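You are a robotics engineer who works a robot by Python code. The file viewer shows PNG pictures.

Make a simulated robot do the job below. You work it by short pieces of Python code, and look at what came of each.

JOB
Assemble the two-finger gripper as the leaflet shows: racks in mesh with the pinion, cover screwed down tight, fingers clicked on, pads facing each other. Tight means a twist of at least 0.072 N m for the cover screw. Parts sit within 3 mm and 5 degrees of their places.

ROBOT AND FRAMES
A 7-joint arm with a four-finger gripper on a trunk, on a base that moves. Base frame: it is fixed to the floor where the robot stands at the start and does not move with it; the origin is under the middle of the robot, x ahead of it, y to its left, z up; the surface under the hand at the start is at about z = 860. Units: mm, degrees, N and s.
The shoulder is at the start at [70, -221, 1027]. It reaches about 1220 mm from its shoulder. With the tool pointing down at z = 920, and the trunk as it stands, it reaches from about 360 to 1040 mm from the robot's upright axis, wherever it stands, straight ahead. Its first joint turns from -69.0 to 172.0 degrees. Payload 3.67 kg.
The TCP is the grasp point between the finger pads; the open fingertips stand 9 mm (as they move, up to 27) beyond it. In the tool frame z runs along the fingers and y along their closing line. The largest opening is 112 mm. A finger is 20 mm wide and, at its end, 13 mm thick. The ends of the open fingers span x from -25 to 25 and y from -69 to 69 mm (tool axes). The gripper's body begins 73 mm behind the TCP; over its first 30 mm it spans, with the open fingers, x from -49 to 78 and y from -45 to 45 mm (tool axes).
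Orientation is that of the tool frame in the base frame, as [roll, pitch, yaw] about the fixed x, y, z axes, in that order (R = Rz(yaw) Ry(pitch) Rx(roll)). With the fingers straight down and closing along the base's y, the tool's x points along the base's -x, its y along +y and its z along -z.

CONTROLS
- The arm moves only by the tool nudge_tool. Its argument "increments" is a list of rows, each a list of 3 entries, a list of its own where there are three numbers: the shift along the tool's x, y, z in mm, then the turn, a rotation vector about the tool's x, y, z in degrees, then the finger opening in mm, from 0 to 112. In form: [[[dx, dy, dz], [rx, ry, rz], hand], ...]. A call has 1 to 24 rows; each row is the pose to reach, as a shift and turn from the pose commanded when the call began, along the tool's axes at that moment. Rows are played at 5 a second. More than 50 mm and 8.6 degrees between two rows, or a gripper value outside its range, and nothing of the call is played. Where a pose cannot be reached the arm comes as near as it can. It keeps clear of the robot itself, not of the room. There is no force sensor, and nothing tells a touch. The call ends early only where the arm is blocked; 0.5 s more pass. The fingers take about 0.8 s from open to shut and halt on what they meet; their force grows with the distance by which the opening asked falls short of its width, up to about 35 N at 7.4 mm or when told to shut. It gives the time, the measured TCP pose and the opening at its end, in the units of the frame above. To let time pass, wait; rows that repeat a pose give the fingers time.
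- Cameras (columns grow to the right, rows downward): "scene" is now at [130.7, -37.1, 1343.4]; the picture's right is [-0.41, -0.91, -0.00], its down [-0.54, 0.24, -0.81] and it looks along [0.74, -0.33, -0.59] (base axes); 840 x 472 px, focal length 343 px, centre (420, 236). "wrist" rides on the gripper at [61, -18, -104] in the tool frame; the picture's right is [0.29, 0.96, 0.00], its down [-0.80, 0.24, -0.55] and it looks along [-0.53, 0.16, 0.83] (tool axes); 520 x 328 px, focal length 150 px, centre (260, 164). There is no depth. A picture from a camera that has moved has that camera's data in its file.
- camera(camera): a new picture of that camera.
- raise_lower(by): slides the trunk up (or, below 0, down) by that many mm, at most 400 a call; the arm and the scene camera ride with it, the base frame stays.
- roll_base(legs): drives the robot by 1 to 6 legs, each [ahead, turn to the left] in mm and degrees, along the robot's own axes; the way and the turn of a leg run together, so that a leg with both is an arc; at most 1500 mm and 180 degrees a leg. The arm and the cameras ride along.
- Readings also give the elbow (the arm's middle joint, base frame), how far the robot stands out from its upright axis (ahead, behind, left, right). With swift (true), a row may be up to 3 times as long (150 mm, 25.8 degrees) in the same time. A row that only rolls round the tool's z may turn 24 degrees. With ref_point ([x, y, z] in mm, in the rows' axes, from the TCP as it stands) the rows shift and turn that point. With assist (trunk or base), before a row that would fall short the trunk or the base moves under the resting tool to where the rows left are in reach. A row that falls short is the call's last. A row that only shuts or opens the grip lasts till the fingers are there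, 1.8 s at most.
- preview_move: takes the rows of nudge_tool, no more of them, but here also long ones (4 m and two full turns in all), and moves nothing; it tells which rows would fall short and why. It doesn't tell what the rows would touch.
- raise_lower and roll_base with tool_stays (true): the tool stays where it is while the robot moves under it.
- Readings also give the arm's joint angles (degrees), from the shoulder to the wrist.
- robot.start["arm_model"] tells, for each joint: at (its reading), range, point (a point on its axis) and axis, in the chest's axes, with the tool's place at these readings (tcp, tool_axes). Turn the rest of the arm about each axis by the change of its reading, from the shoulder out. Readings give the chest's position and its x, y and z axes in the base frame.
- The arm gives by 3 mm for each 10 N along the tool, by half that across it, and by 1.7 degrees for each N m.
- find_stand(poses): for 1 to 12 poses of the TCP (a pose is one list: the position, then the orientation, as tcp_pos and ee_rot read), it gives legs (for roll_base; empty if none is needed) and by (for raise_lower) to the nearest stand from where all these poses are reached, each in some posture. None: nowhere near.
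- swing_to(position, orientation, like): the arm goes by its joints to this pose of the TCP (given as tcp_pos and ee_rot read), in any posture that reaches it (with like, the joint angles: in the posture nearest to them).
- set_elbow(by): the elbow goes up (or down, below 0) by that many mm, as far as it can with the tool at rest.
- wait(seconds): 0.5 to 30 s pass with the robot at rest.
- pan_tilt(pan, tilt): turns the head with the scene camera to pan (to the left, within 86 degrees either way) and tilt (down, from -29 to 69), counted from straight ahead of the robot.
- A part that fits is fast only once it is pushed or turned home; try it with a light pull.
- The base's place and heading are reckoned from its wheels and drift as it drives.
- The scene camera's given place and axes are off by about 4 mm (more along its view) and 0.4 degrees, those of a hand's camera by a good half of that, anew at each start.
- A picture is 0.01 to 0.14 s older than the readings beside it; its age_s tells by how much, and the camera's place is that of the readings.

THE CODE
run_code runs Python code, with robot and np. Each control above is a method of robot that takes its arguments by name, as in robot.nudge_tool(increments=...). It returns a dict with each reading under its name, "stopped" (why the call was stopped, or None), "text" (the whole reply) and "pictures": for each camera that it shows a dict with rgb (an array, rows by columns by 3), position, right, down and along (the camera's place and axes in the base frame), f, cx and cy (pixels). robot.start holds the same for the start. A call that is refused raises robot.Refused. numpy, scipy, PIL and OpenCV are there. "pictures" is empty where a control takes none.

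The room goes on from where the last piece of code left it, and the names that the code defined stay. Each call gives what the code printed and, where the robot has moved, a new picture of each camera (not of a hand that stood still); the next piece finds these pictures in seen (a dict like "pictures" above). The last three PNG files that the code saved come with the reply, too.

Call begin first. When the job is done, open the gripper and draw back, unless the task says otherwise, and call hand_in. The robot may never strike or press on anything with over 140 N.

Request:
begin()

```text
The code runs in /workdir/runs/start0.
t: 0.0
tcp_pos: [557.2, -479.9, 1176.0]
ee_rot: [180.0, 0.0, 179.9]
finger_gap: 112.1
joint angles: [169.6, -5.5, -36.1, 105.7, 11.2, -69.4, -39.1]
elbow: [191.8, -192.3, 1532.0]
trunk travel left (down, up): [-475.0, 365.0]
robot x, y, heading: [-2.7, -0.0, -0.3]
stands out: [621.0, 280.0, 300.0, 557.0]
chest position: [0.1, 0.2, 1026.5]
chest axes: [[1.0, 0.0, -0.0001], [0.0, 1.0, 0.0004], [0.0001, -0.0004, 1.0]]
head pan, tilt: [-24.4, 36.1]
at 0 s; pictures: scene, wrist
```

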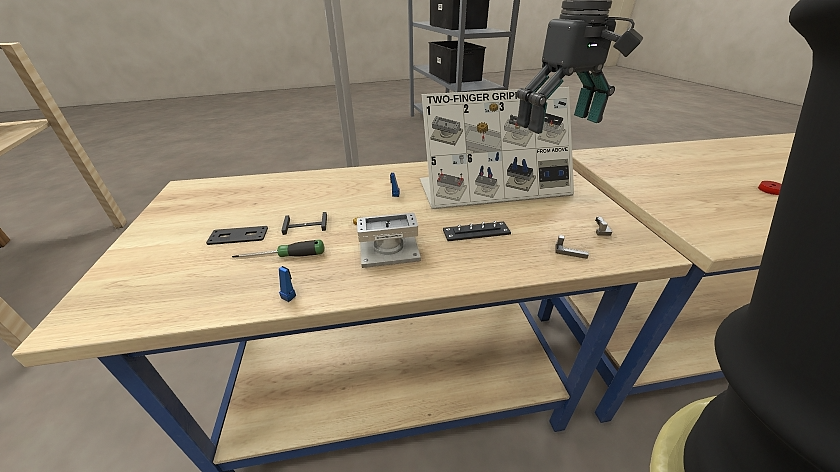

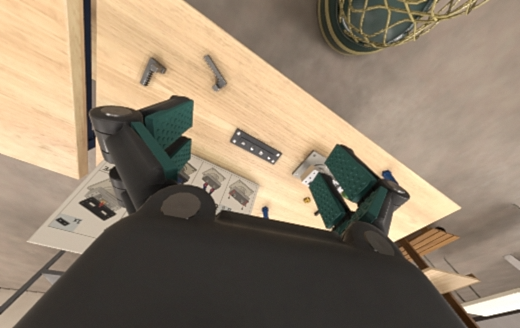

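```python
from PIL import Image
import cv2, json
print({k:v for k,v in robot.start.items() if k not in('pictures','text')})
P=robot.start['pictures']
for k in P: print(k,{a:b for a,b in P[k].items() if a!='rgb'})
def zoom(p,box,s,name):
    im=Image.fromarray(p['rgb'] if isinstance(p,dict) else p).crop(box)
    im=im.resize((int(im.width*s),int(im.height*s)),Image.LANCZOS); im.save(name)
zoom(P['scene'],(410,80,590,220),7,'a.png')
zoom(P['scene'],(190,160,430,310),6,'b.png')
zoom(P['scene'],(420,190,640,290),6,'c.png')
```

```text
{'stopped': None, 't': 0.0, 'tcp_pos': [557.2, -479.9, 1176.0], 'ee_rot': [180.0, 0.0, 179.9], 'finger_gap': 112.1, 'joint angles': [169.6, -5.5, -36.1, 105.7, 11.2, -69.4, -39.1], 'elbow': [191.8, -192.3, 1532.0], 'trunk travel left (down, up)': [-475.0, 365.0], 'robot x, y, heading': [-2.7, -0.0, -0.3], 'stands out': [621.0, 280.0, 300.0, 557.0], 'chest position': [0.1, 0.2, 1026.5], 'chest axes': [[1.0, 0.0, -0.0001], [0.0, 1.0, 0.0004], [0.0001, -0.0004, 1.0]], 'head pan, tilt': [-24.4, 36.1], 'arm_model': {'at': [169.6, -5.49, -36.06, 105.65, 11.24, -69.43, -39.07], 'range': [[-66.0, 170.0], [-23.0, 147.0], [-147.0, 147.0], [2.0, 144.0], [-164.0, 164.0], [-115.0, 115.0], [-172.0, 172.0]], 'point': [[69.9, -135.8, 0.1], [69.9, -221.1, 0.2], [97.9, -206.1, 152.9], [192.7, -192.6, 506.0], [318.7, -285.6, 485.6], [555.9, -478.3, 371.0], [556.0, -478.3, 316.0]], 'axis': [[0.0, -1.0, 0.0004], [0.9836, -0.0001, -0.1805], [0.1796, 0.0961, 0.979], [0.565, 0.8046, -0.1826], [0.727, -0.5902, -0.3511], [-0.6302, -0.7764, 0.0002], [0.0002, -0.0003, -1.0]], 'slides': [False, False, False, False, False, False, False], 'tcp': [556.0, -478.3, 149.5], 'tool_axes': [[-1.0, 0.0, -0.0002], [0.0, 1.0, -0.0003], [0.0002, -0.0003, -1.0]]}}
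scene {'position': array([ 130.7,  -37.1, 1343.4]), 'right': array([-4.137e-01, -9.104e-01, -3.000e-04]), 'down': array([-0.5361,  0.2438, -0.8081]), 'along': array([ 0.7358, -0.3341, -0.589 ]), 'f': 343.3, 'cx': 420.0, 'cy': 236.0, 'age_s': 0.028}
wrist {'position': array([ 495.2, -498.5, 1279.9]), 'right': array([-0.2879,  0.9577,  0.0014]), 'down': array([0.797 , 0.2387, 0.5549]), 'along': array([ 0.531 ,  0.1609, -0.832 ]), 'f': 150.3, 'cx': 260.0, 'cy': 164.0, 'age_s': 0.03}
at 0 s; pictures: a.png, b.png, c.png
```

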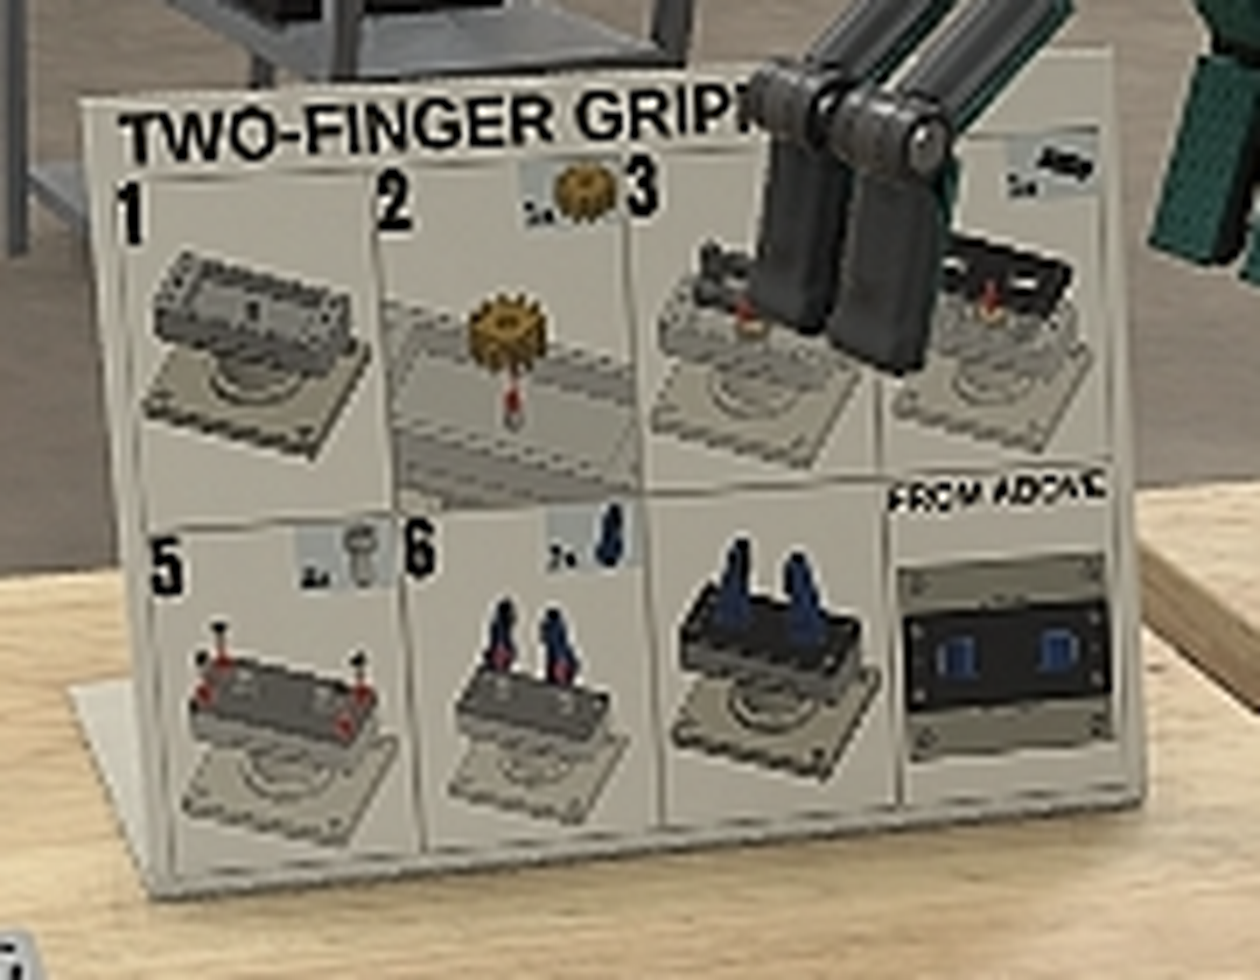

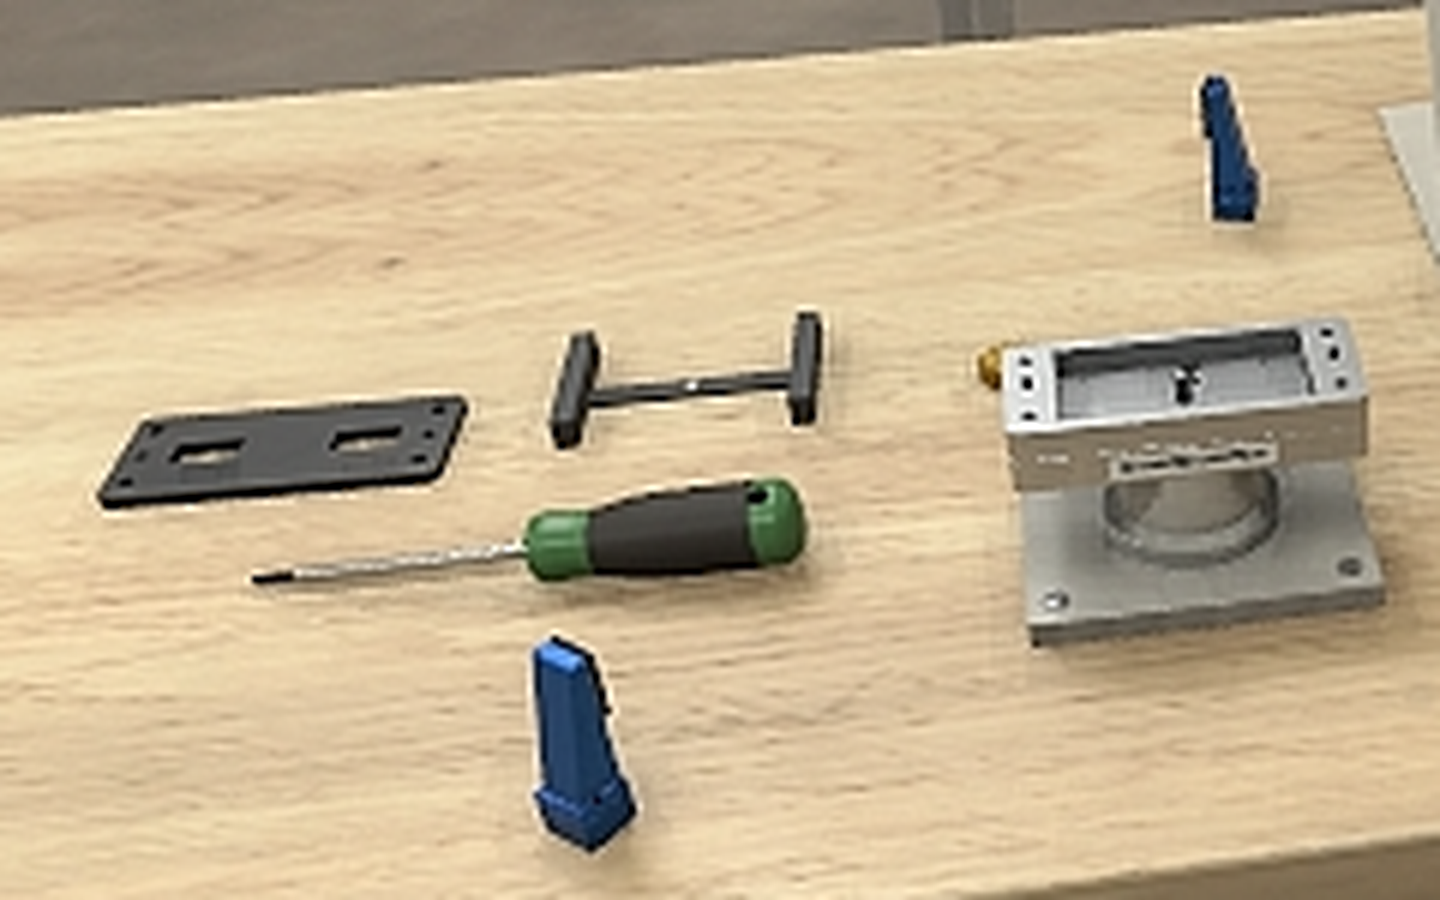

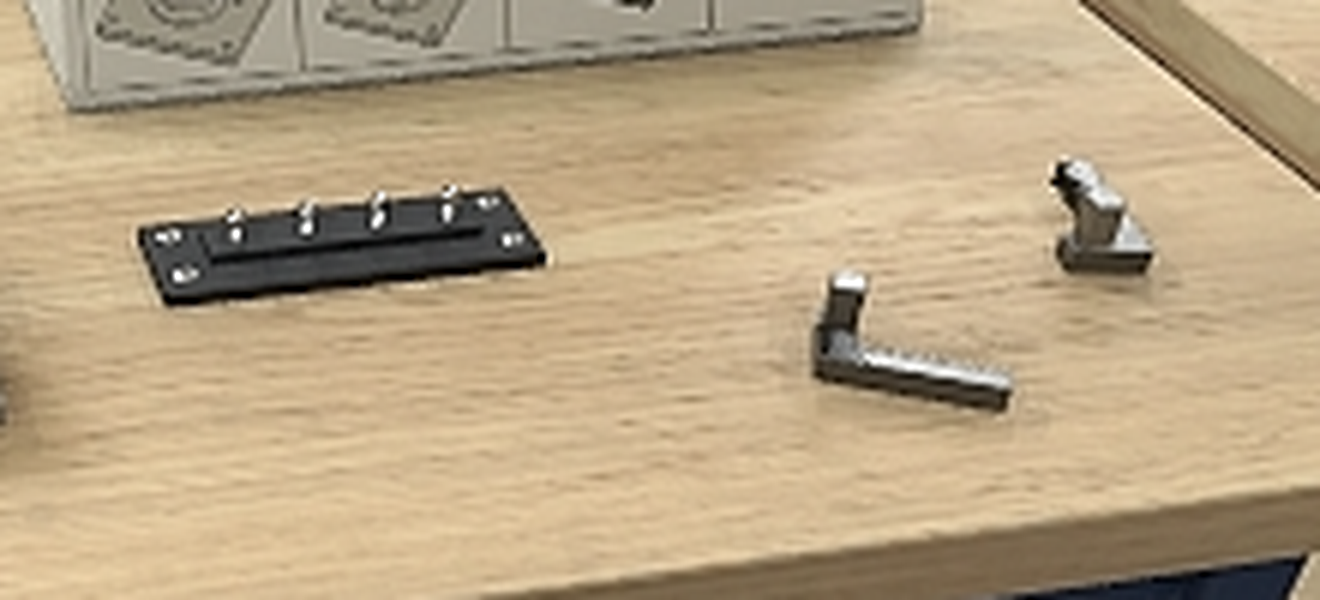

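```python
from scipy.spatial.transform import Rotation as Rot
import time
np.set_printoptions(precision=2,suppress=True,linewidth=160)
def ray(p,u,v):
    d=np.array(p['along'])+np.array(p['right'])*(u-p['cx'])/p['f']+np.array(p['down'])*(v-p['cy'])/p['f']
    return np.array(p['position'],float),d/np.linalg.norm(d)
def bp(p,u,v,z):
    o,d=ray(p,u,v); return o+d*(z-o[2])/d[2]
def proj(p,X):
    d=np.array(X,float)-p['position']
    w=d@p['along']; return np.stack([p['cx']+p['f']*(d@p['right'])/w,p['cy']+p['f']*(d@p['down'])/w],-1)
S=P['scene']
for n,(u,v,z) in dict(cover=(237,235,863),hthing=(305,224,865),sdtip=(232,256,863),sdend=(324,246,875),fA=(288,297,860),fB=(395,195,860),pin=(356,221,866),hous=(387,224,920),baseFL=(362,267,860),baseFR=(420.5,260,860),scr=(477,231,865),rackA=(571,253,865),rackB=(604,232,865),leafL=(432,208,860),leafR=(574,195,860),tFL=(13,355,860),tFR=(691,265,860),tBL=(169,181,860)).items():
    print(n,bp(S,u,v,z))
print(robot.start['text'])
```

```text
cover [915.32  86.17 863.  ]
hthing [892.79 -69.23 865.  ]
sdtip [834.11  97.87 863.  ]
sdend [769.97 -92.48 875.  ]
fA [658.41   2.02 860.  ]
fB [ 945.37 -328.55  860.  ]
pin [ 851.88 -188.03  866.  ]
hous [ 730.48 -229.73  920.  ]
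baseFL [ 683.74 -152.69  860.  ]
baseFR [ 653.21 -275.53  860.  ]
scr [ 690.01 -442.18  865.  ]
rackA [ 531.65 -586.46  865.  ]
rackB [ 560.06 -717.79  865.  ]
leafL [ 837.7  -393.63  860.  ]
leafR [ 733.44 -794.26  860.  ]
tFL [709.62 424.59 860.  ]
tFR [ 398.27 -795.96  860.  ]
tBL [1313.81  270.71  860.  ]
t: 0.0
tcp_pos: [557.2, -479.9, 1176.0]
ee_rot: [180.0, 0.0, 179.9]
finger_gap: 112.1
joint angles: [169.6, -5.5, -36.1, 105.7, 11.2, -69.4, -39.1]
elbow: [191.8, -192.3, 1532.0]
trunk travel left (down, up): [-475.0, 365.0]
robot x, y, heading: [-2.7, -0.0, -0.3]
stands out: [621.0, 280.0, 300.0, 557.0]
chest position: [0.1, 0.2, 1026.5]
chest axes: [[1.0, 0.0, -0.0001], [0.0, 1.0, 0.0004], [0.0001, -0.0004, 1.0]]
head pan, tilt: [-24.4, 36.1]
at 0 s; pictures: none, as the robot has not moved
```

```python
LOG=[]
class St: pass
st=St()
def upd(r,sync=False):
    st.r=r
    st.p=np.array(r['tcp_pos'],float); st.R=Rot.from_euler('xyz',r['ee_rot'],degrees=True).as_matrix(); st.gap=r['finger_gap']
    if sync: st.cp=st.p.copy(); st.cR=st.R.copy()
    if r.get('stopped'): print('STOPPED',r['stopped'])
    return r
upd(robot.start,True); st.g=112
def show():
    r=st.r; print('t',r['t'],'tcp',r['tcp_pos'],'rot',r['ee_rot'],'gap',r['finger_gap'],'q',r['joint angles'],'elbow',r['elbow'],'chest',r['chest position'])
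r=upd(robot.roll_base(legs=[[0,-14],[160,0]]),True)
print(r['text'])
r=upd(robot.pan_tilt(pan=-14,tilt=42),True)
```

```text
t: 2.5
tcp_pos: [587.4, -639.3, 1174.9]
ee_rot: [179.9, -0.2, 166.1]
finger_gap: 112.1
joint angles: [169.6, -5.4, -36.0, 105.6, 11.2, -69.4, -39.0]
elbow: [300.8, -275.2, 1535.4]
trunk travel left (down, up): [-475.0, 365.0]
robot x, y, heading: [161.2, -37.5, -13.9]
stands out: [622.0, 280.0, 300.0, 558.0]
chest position: [159.9, -40.3, 1027.2]
chest axes: [[0.971, -0.2389, -0.001], [0.2389, 0.971, 0.0005], [0.0008, -0.0007, 1.0]]
head pan, tilt: [-24.4, 36.1]
at 4 s; pictures: scene, wrist
```

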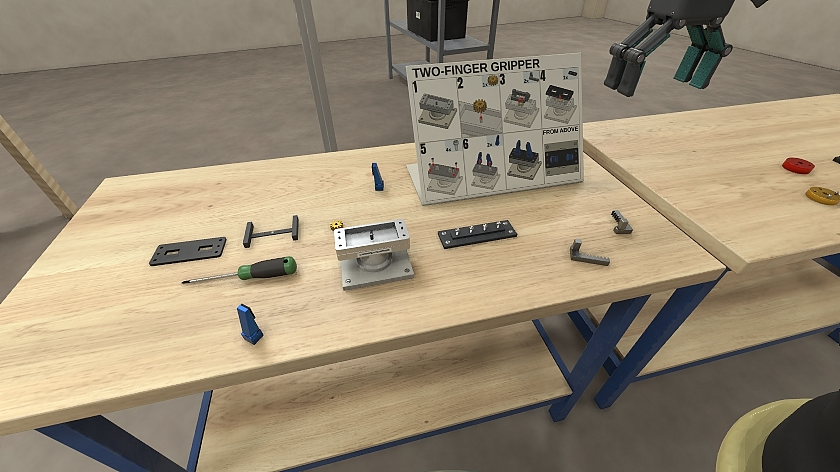

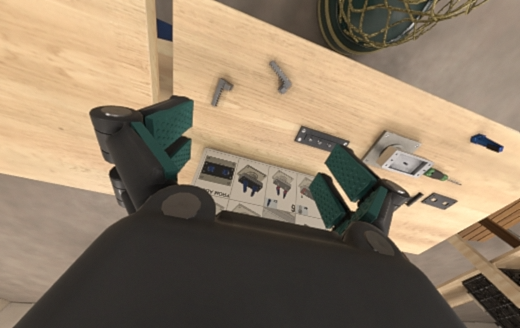

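```python
S=seen['scene']; print({a:b for a,b in S.items() if a!='rgb'})
zoom(S,(400,45,590,210),6.5,'a.png')
zoom(S,(140,150,430,350),5,'b.png')
zoom(S,(430,195,650,280),6.5,'c.png')
for n,(u,v,z) in dict(cover=(188,251,863),hthing=(271,233,865),fA=(252,338,860),fB=(379,189,860),pin=(337,225,866),baseFL=(343,290,860),baseFR=(414,279,860),scr=(478,234,865),leafL=(422,205,860),leafR=(583,181,860),tFL=(0,422,860),tFR=(725,268,860),tBL=(107,178,860)).items():
    print(n,bp(S,u,v,z))
```

```text
{'position': array([ 282.6,  -92.7, 1334.4]), 'right': array([-0.47, -0.88, -0.  ]), 'down': array([-0.59,  0.31, -0.74]), 'along': array([ 0.66, -0.35, -0.67]), 'f': 343.3, 'cx': 420.0, 'cy': 236.0, 'age_s': 0.034}
cover [919.03  84.11 863.  ]
hthing [895.3  -69.28 865.  ]
fA [661.11   2.13 860.  ]
fB [ 945.85 -331.02  860.  ]
pin [ 855.01 -197.29  866.  ]
baseFL [ 686.09 -153.16  860.  ]
baseFR [ 650.19 -275.01  860.  ]
scr [ 692.65 -444.78  865.  ]
leafL [ 839.76 -392.97  860.  ]
leafR [ 738.57 -797.29  860.  ]
tFL [685.07 307.2  860.  ]
tFR [ 401.72 -801.25  860.  ]
tBL [1315.53  260.75  860.  ]
at 4 s; pictures: a.png, b.png, c.png
```

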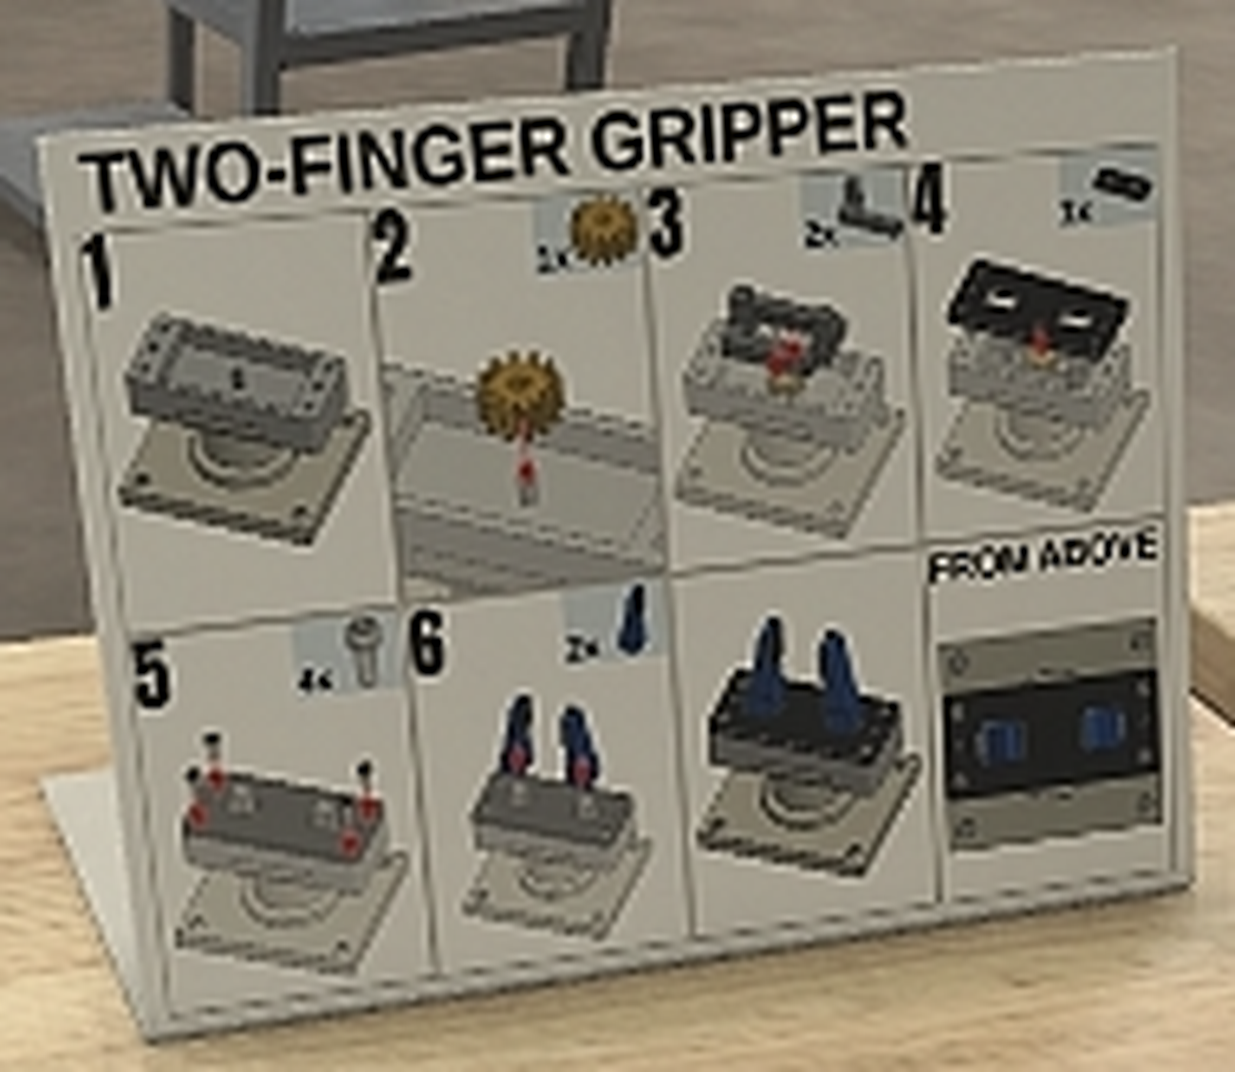

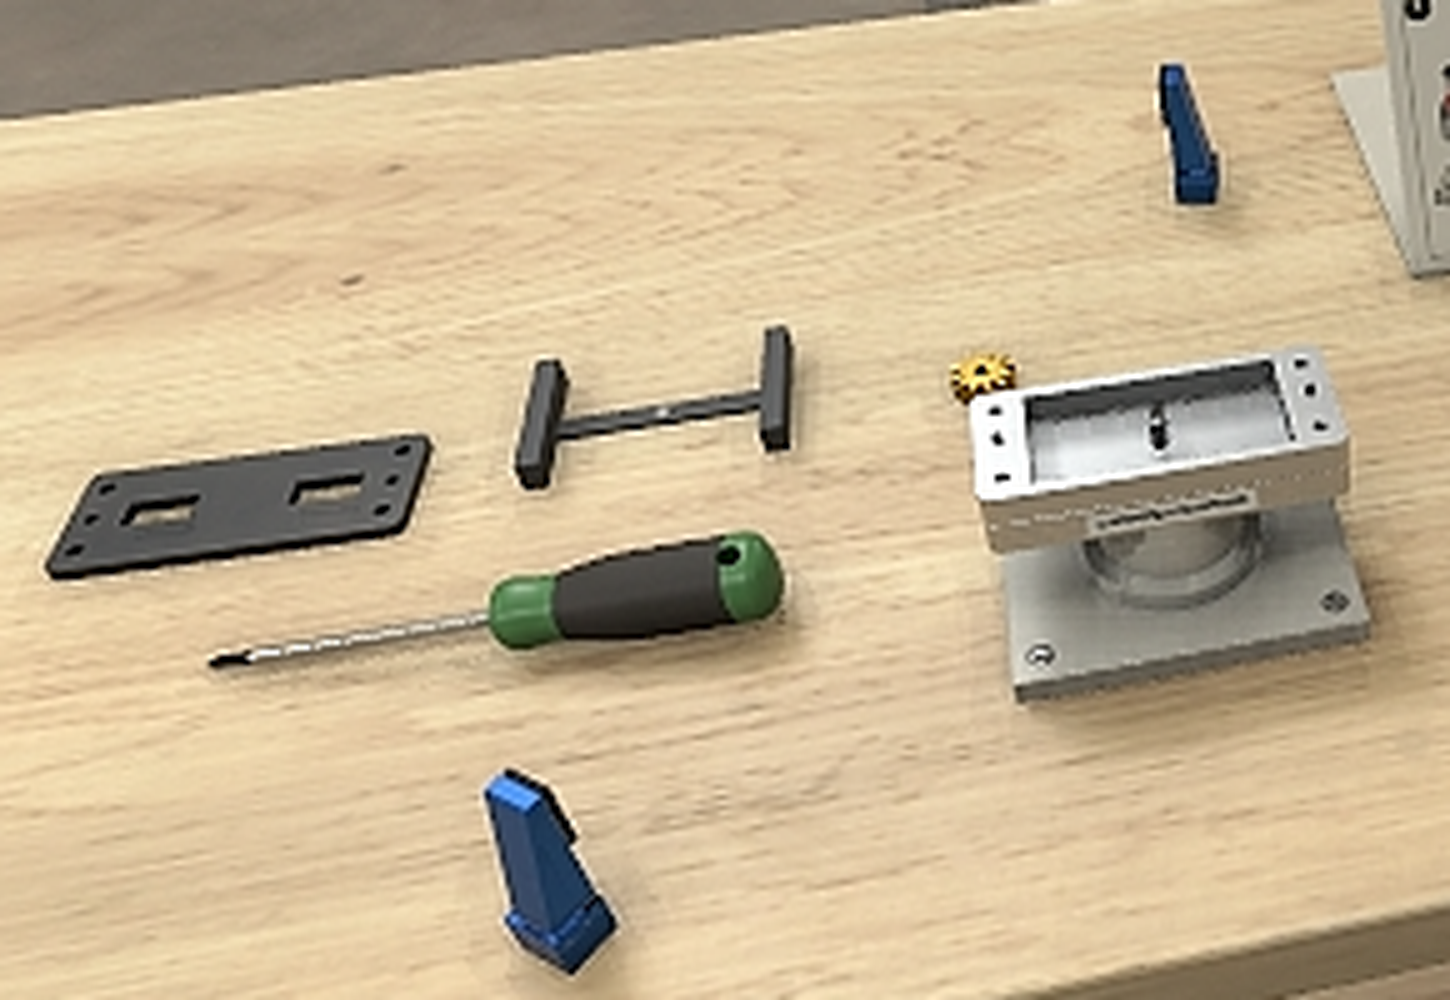

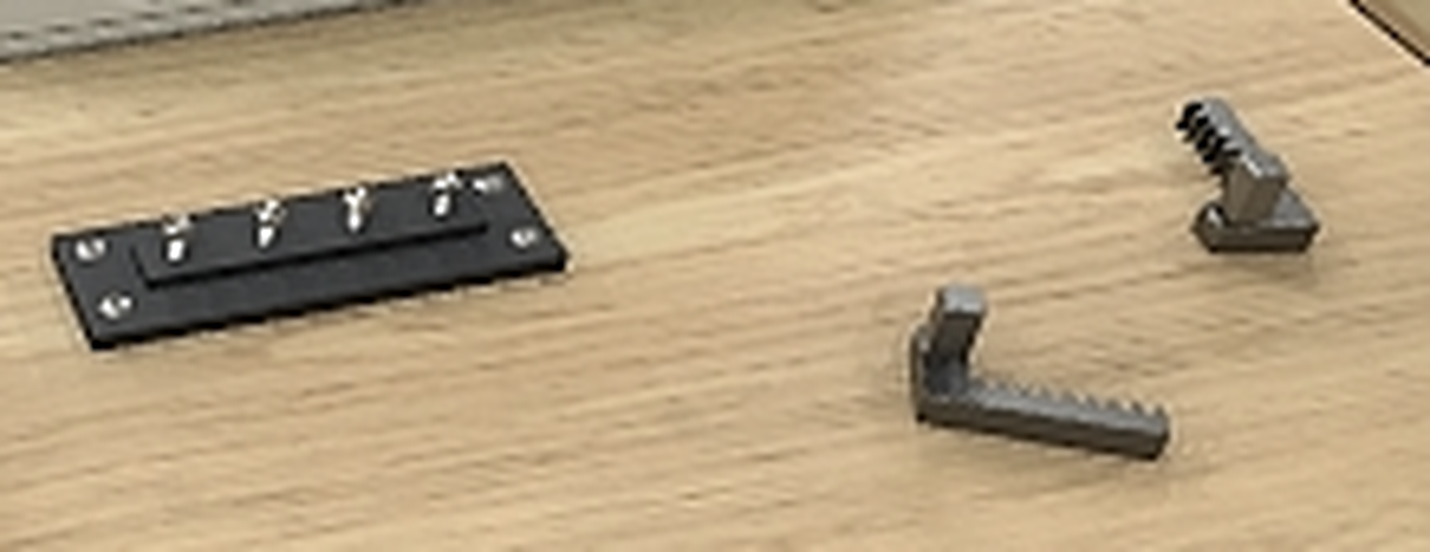

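```python
def Rz(a): return Rot.from_euler('z',a,degrees=True).as_matrix()
def Ry(a): return Rot.from_euler('y',a,degrees=True).as_matrix()
def Rx(a): return Rot.from_euler('x',a,degrees=True).as_matrix()
R0=np.diag([-1.,1,-1])
def down(yaw,tilt=0): # yaw: heading of the side opposite the camera; tilt>0: fingers point forward
    return Rz(yaw)@Ry(-tilt)@R0
def eul(R): return Rot.from_matrix(R).as_euler('xyz',degrees=True)
def rv(R): return Rot.from_matrix(R).as_rotvec(degrees=True)
def mR(v): return Rot.from_rotvec(v,degrees=True).as_matrix()
def interp(p0,Ra,p1,Rb,step=40,astep=8):
    w=rv(Ra.T@Rb); n=int(max(1,np.ceil(np.linalg.norm(p1-p0)/step),np.ceil(np.linalg.norm(w)/astep)))
    return [(p0+(p1-p0)*i/n,Ra@mR(w*i/n)) for i in range(1,n+1)]
def mkrows(poses):
    return [[[float(x) for x in st.cR.T@(p-st.cp)],[float(x) for x in rv(st.cR.T@R)],float(g)] for p,R,g in poses]
def play(poses,**kw):
    for i in range(0,len(poses),24):
        ch=poses[i:i+24]
        r=robot.nudge_tool(increments=mkrows(ch),**kw)
        st.cp,st.cR,st.g=np.array(ch[-1][0],float),ch[-1][1],ch[-1][2]
        upd(r)
        if r['stopped']:
            print(r['text']); st.cp=st.p.copy(); st.cR=st.R.copy(); return r
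    return r
def go(p=None,R=None,g=None,step=40,astep=8,hold=0,**kw):
    p=st.cp if p is None else np.array(p,float); R=st.cR if R is None else R; g=st.g if g is None else g
    poses=[(a,b,g) for a,b in interp(st.cp,st.cR,p,R,step,astep)]+[(p,R,g)]*hold
    return play(poses,**kw)
def err(): return st.p-st.cp, rv(st.R@st.cR.T)
def prev(p,R):
    poses=[(a,b,st.g) for a,b in interp(st.cp,st.cR,np.array(p,float),R,150,30)]
    return robot.preview_move(increments=mkrows(poses))['text']
TH=-14.3
e1=Rz(TH)[:,0]; e2=Rz(TH)[:,1]; ez=np.array([0,0,1.])
LC=np.array([789,-595,860.])
print(prev(LC-e1*70+ez*170,down(TH,55)))
print(prev([720,-230,1050],down(TH,0)))
```

```text
every row is in reach
would fall short: row 1, 2, 3 (row 1: the arm would meet the robot's body; short by 47.0 mm and 0.0 degrees; another posture of the arm reaches the last pose; with assist the robot looks for a place from which the rows are in reach)
at 4 s; pictures: scene, wrist
```

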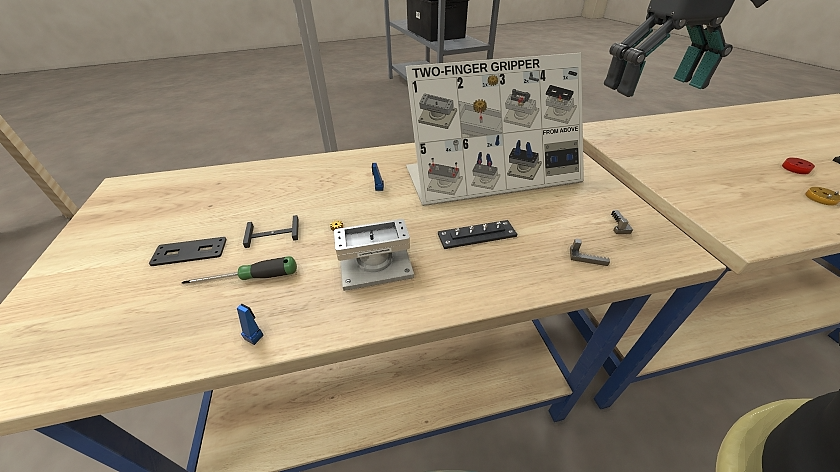

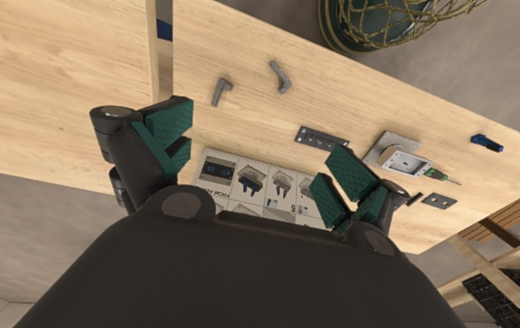

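```python
def tri(obs):
    A=np.zeros((3,3));b=np.zeros(3)
    for p,u,v in obs:
        o,d=ray(p,u,v); M=np.eye(3)-np.outer(d,d); A+=M; b+=M@o
    X=np.linalg.solve(A,b); return X,[proj(p,X)-np.array([u,v]) for p,u,v in obs]
S0=P['scene']; S1=seen['scene']
print(tri([(S0,421.5,94),(S1,406,65.5)]))
print(tri([(S0,568.5,86.5),(S1,581,52)]))
r=go(LC-e1*90+ez*170,down(TH,55)); show()
zoom(r['pictures']['wrist'],(0,0,520,328),3,'a.png')
```

```text
(array([ 992.31, -433.85, 1114.16]), [array([ 0.34, -0.18]), array([-0.44,  0.26])])
(array([ 872.93, -820.73, 1121.33]), [array([ 0.13, -0.26]), array([-0.19,  0.35])])
t 5.8 tcp [700.0, -572.7, 1030.3] rot [-179.9, 55.0, 165.9] gap 112.1 q [162.4, -11.4, -31.4, 134.9, 122.5, -40.1, -129.3] elbow [374.2, -235.2, 1509.4] chest [159.5, -41.1, 1027.2]
Traceback (most recent call last):
  File "code6", line 11, in <module>
    zoom(r['pictures']['wrist'],(0,0,520,328),3,'a.png')
         ~~~~~~~~~~~~~^^^^^^^^^
KeyError: 'wrist'
at 6 s; pictures: scene, wrist
```

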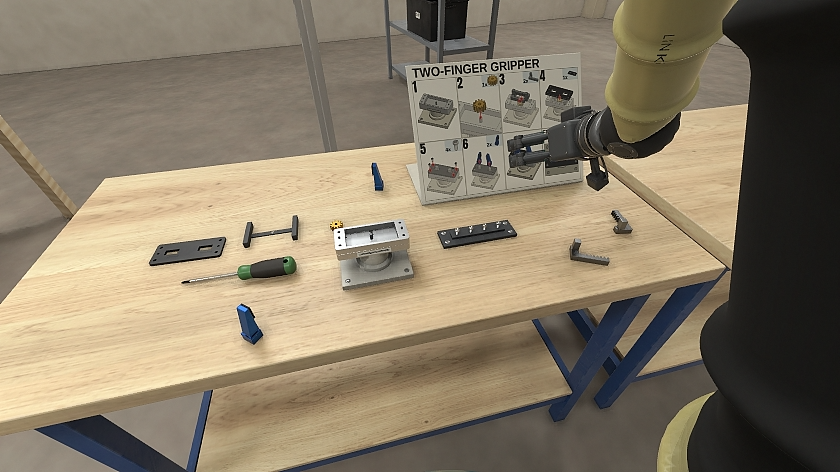

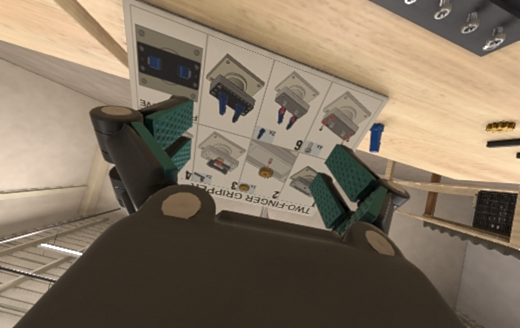

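```python
def cam(n='wrist'):
    r=robot.camera(camera=n); p=r['pictures'][n]; p=dict(p); p['tcp']=st.p.copy(); p['R']=st.R.copy(); p['gap']=st.gap; p['name']=n; LOG.append(p); return p
def rect(p,O,ax,ay,xr,yr,s,interp_=cv2.INTER_CUBIC):
    # picture columns along ax, rows along -ay
    xs=np.arange(xr[0],xr[1],1/s); ys=np.arange(yr[1],yr[0],-1/s)
    X=np.array(O)[None,None,:]+xs[None,:,None]*np.array(ax)+ys[:,None,None]*np.array(ay)
    uv=proj(p,X).astype(np.float32)-0.5
    return cv2.remap(p['rgb'],uv[...,0],uv[...,1],interp_)
def save(a,n): Image.fromarray(a).save(n)
lu=e1*0.5+ez*0.866; ln=-e1*0.866+ez*0.5
ims=[]
for i,(a,b) in enumerate([(50,240),(120,100),(-60,105)]):
    go(LC-e2*a+lu*b+ln*48,down(TH,60),hold=1); show()
    w=cam(); 
    save(rect(w,LC,-e2,lu,(a-120,a+120),(b-120,b+60),5),'abc'[i]+'.png')
```

```text
t 7.3 tcp [853.0, -661.6, 1091.7] rot [-179.8, 60.1, 165.8] gap 112.1 q [154.8, -4.6, -29.6, 111.4, 115.9, -33.1, -118.1] elbow [423.2, -310.9, 1486.9] chest [159.5, -40.9, 1027.1]
t 8.6 tcp [768.9, -713.0, 971.1] rot [-179.6, 60.3, 166.1] gap 112.1 q [146.8, 0.9, -36.2, 119.3, 127.5, -47.4, -136.9] elbow [468.9, -372.9, 1445.8] chest [159.4, -40.4, 1028.4]
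t 10.1 tcp [818.2, -538.7, 974.1] rot [-179.7, 60.1, 165.9] gap 112.1 q [151.2, -14.0, -22.8, 127.4, 145.1, -41.8, -138.8] elbow [469.7, -227.1, 1457.9] chest [159.2, -41.3, 1027.0]
at 10 s; pictures: scene, wrist, a.png, b.png, c.png
```

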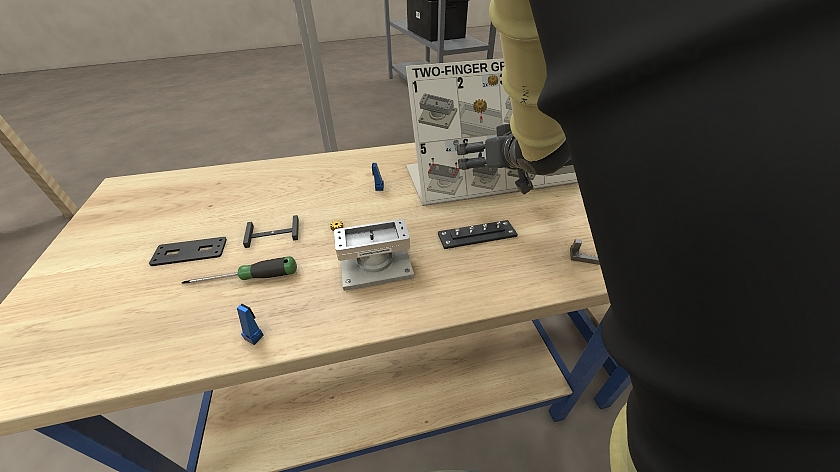

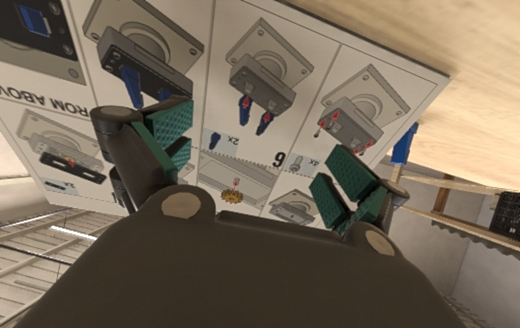

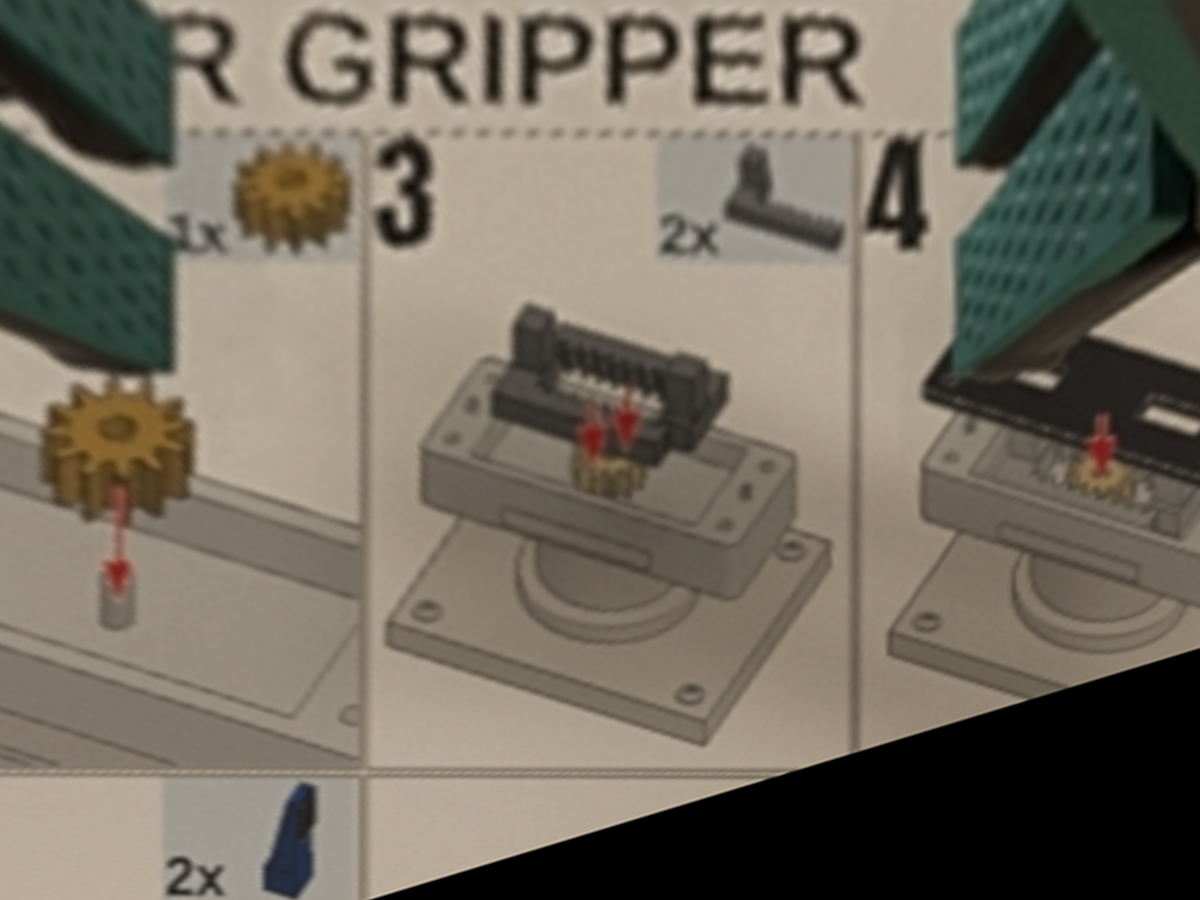

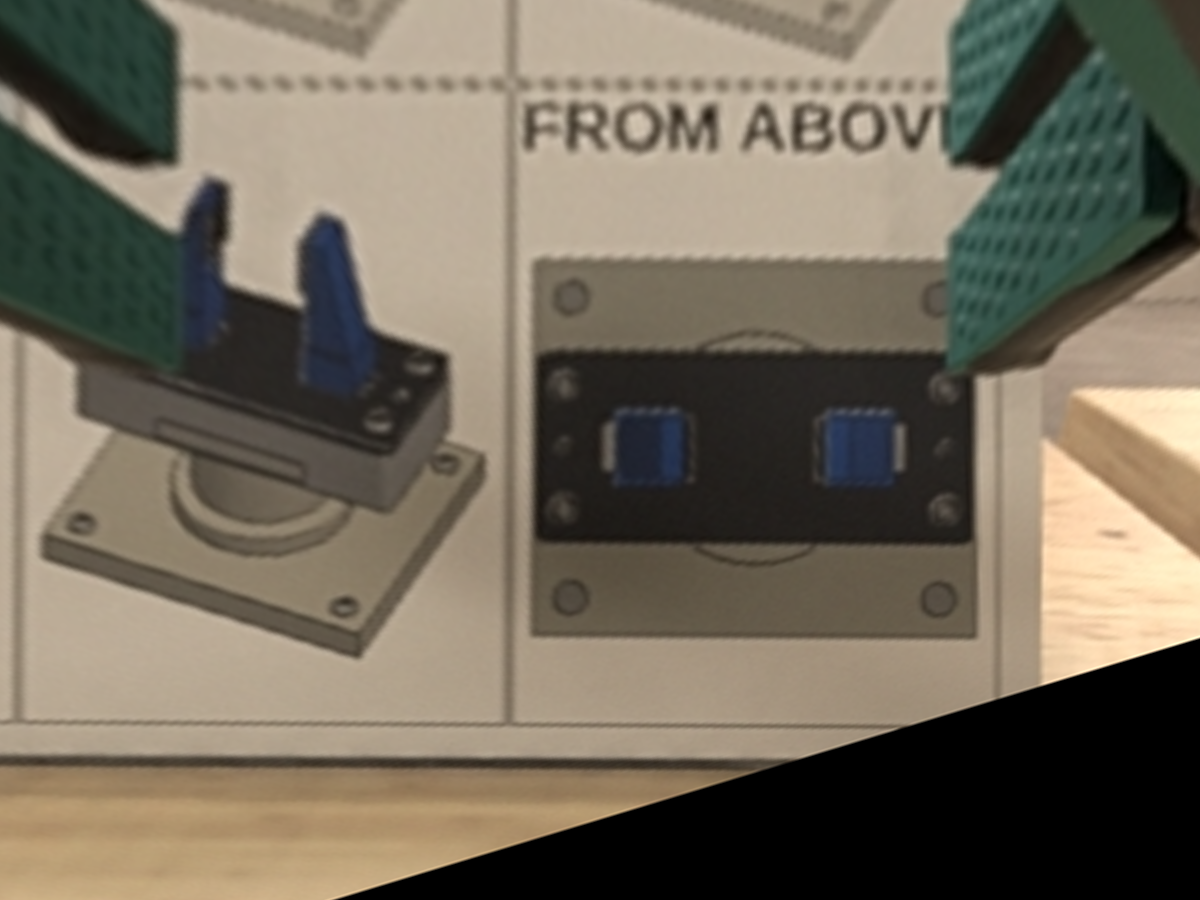

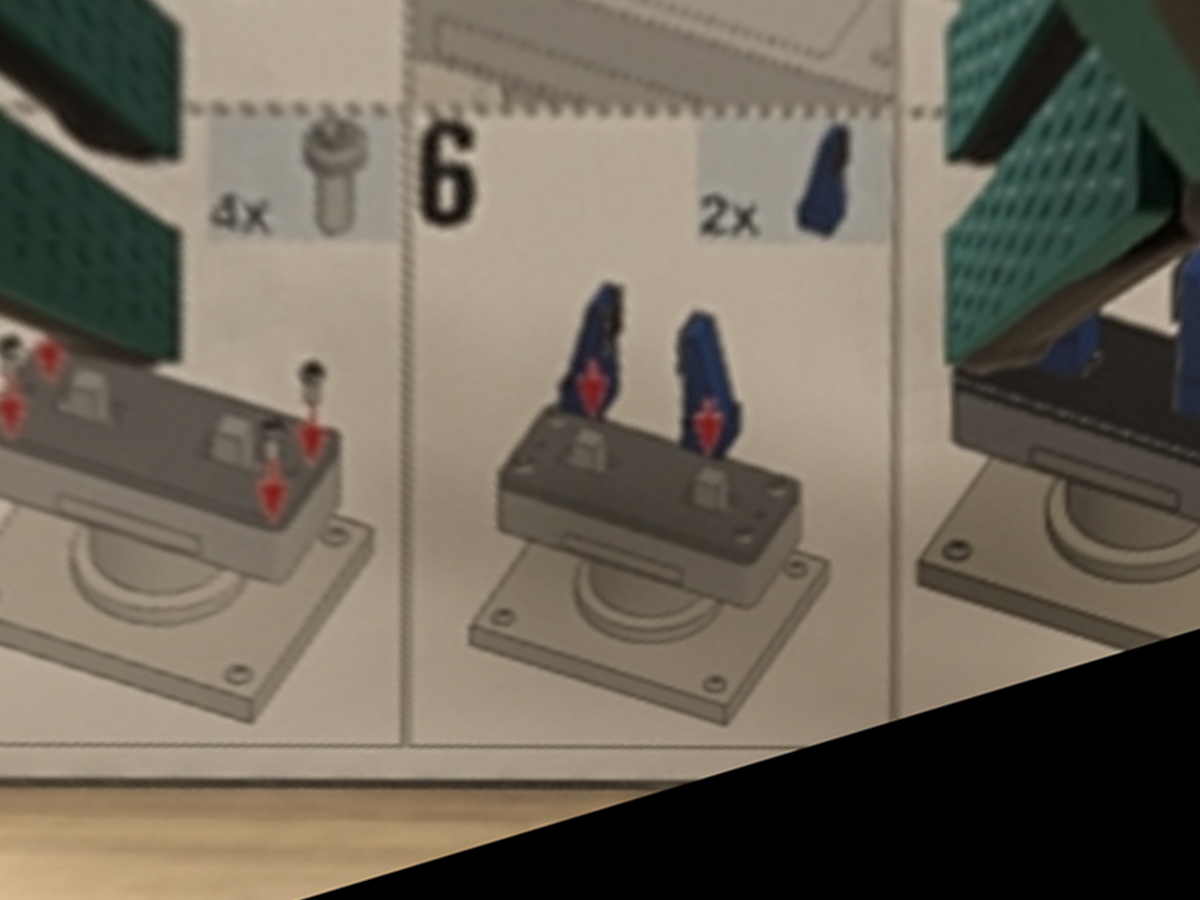

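```python
for i,(a,b) in enumerate([(-145,105),(-130,235),(145,235)]):
    go(LC-e2*a+lu*b+ln*45,down(TH,60),hold=1); show()
    w=cam(); 
    save(rect(w,LC,-e2,lu,(a-90,a+90),(b-110,b+40),6),'abc'[i]+'.png')
```

```text
t 11.4 tcp [838.2, -456.9, 974.1] rot [-179.8, 60.1, 165.9] gap 112.1 q [154.9, -14.7, -11.2, 128.6, 159.3, -35.5, -149.0] elbow [443.0, -211.9, 1469.0] chest [159.0, -41.4, 1027.1]
t 12.7 tcp [896.5, -488.7, 1087.7] rot [-179.7, 60.1, 166.0] gap 112.1 q [160.7, -9.1, -10.8, 116.5, 142.5, -19.6, -137.1] elbow [390.8, -248.0, 1499.3] chest [159.3, -41.0, 1026.7]
t 14.8 tcp [828.0, -757.2, 1087.9] rot [-179.8, 60.2, 165.9] gap 112.1 q [162.2, 21.5, -19.4, 105.6, 105.8, -15.0, -131.0] elbow [301.4, -512.1, 1469.5] chest [159.0, -41.3, 1026.5]
at 15 s; pictures: scene, wrist, a.png, b.png, c.png
```

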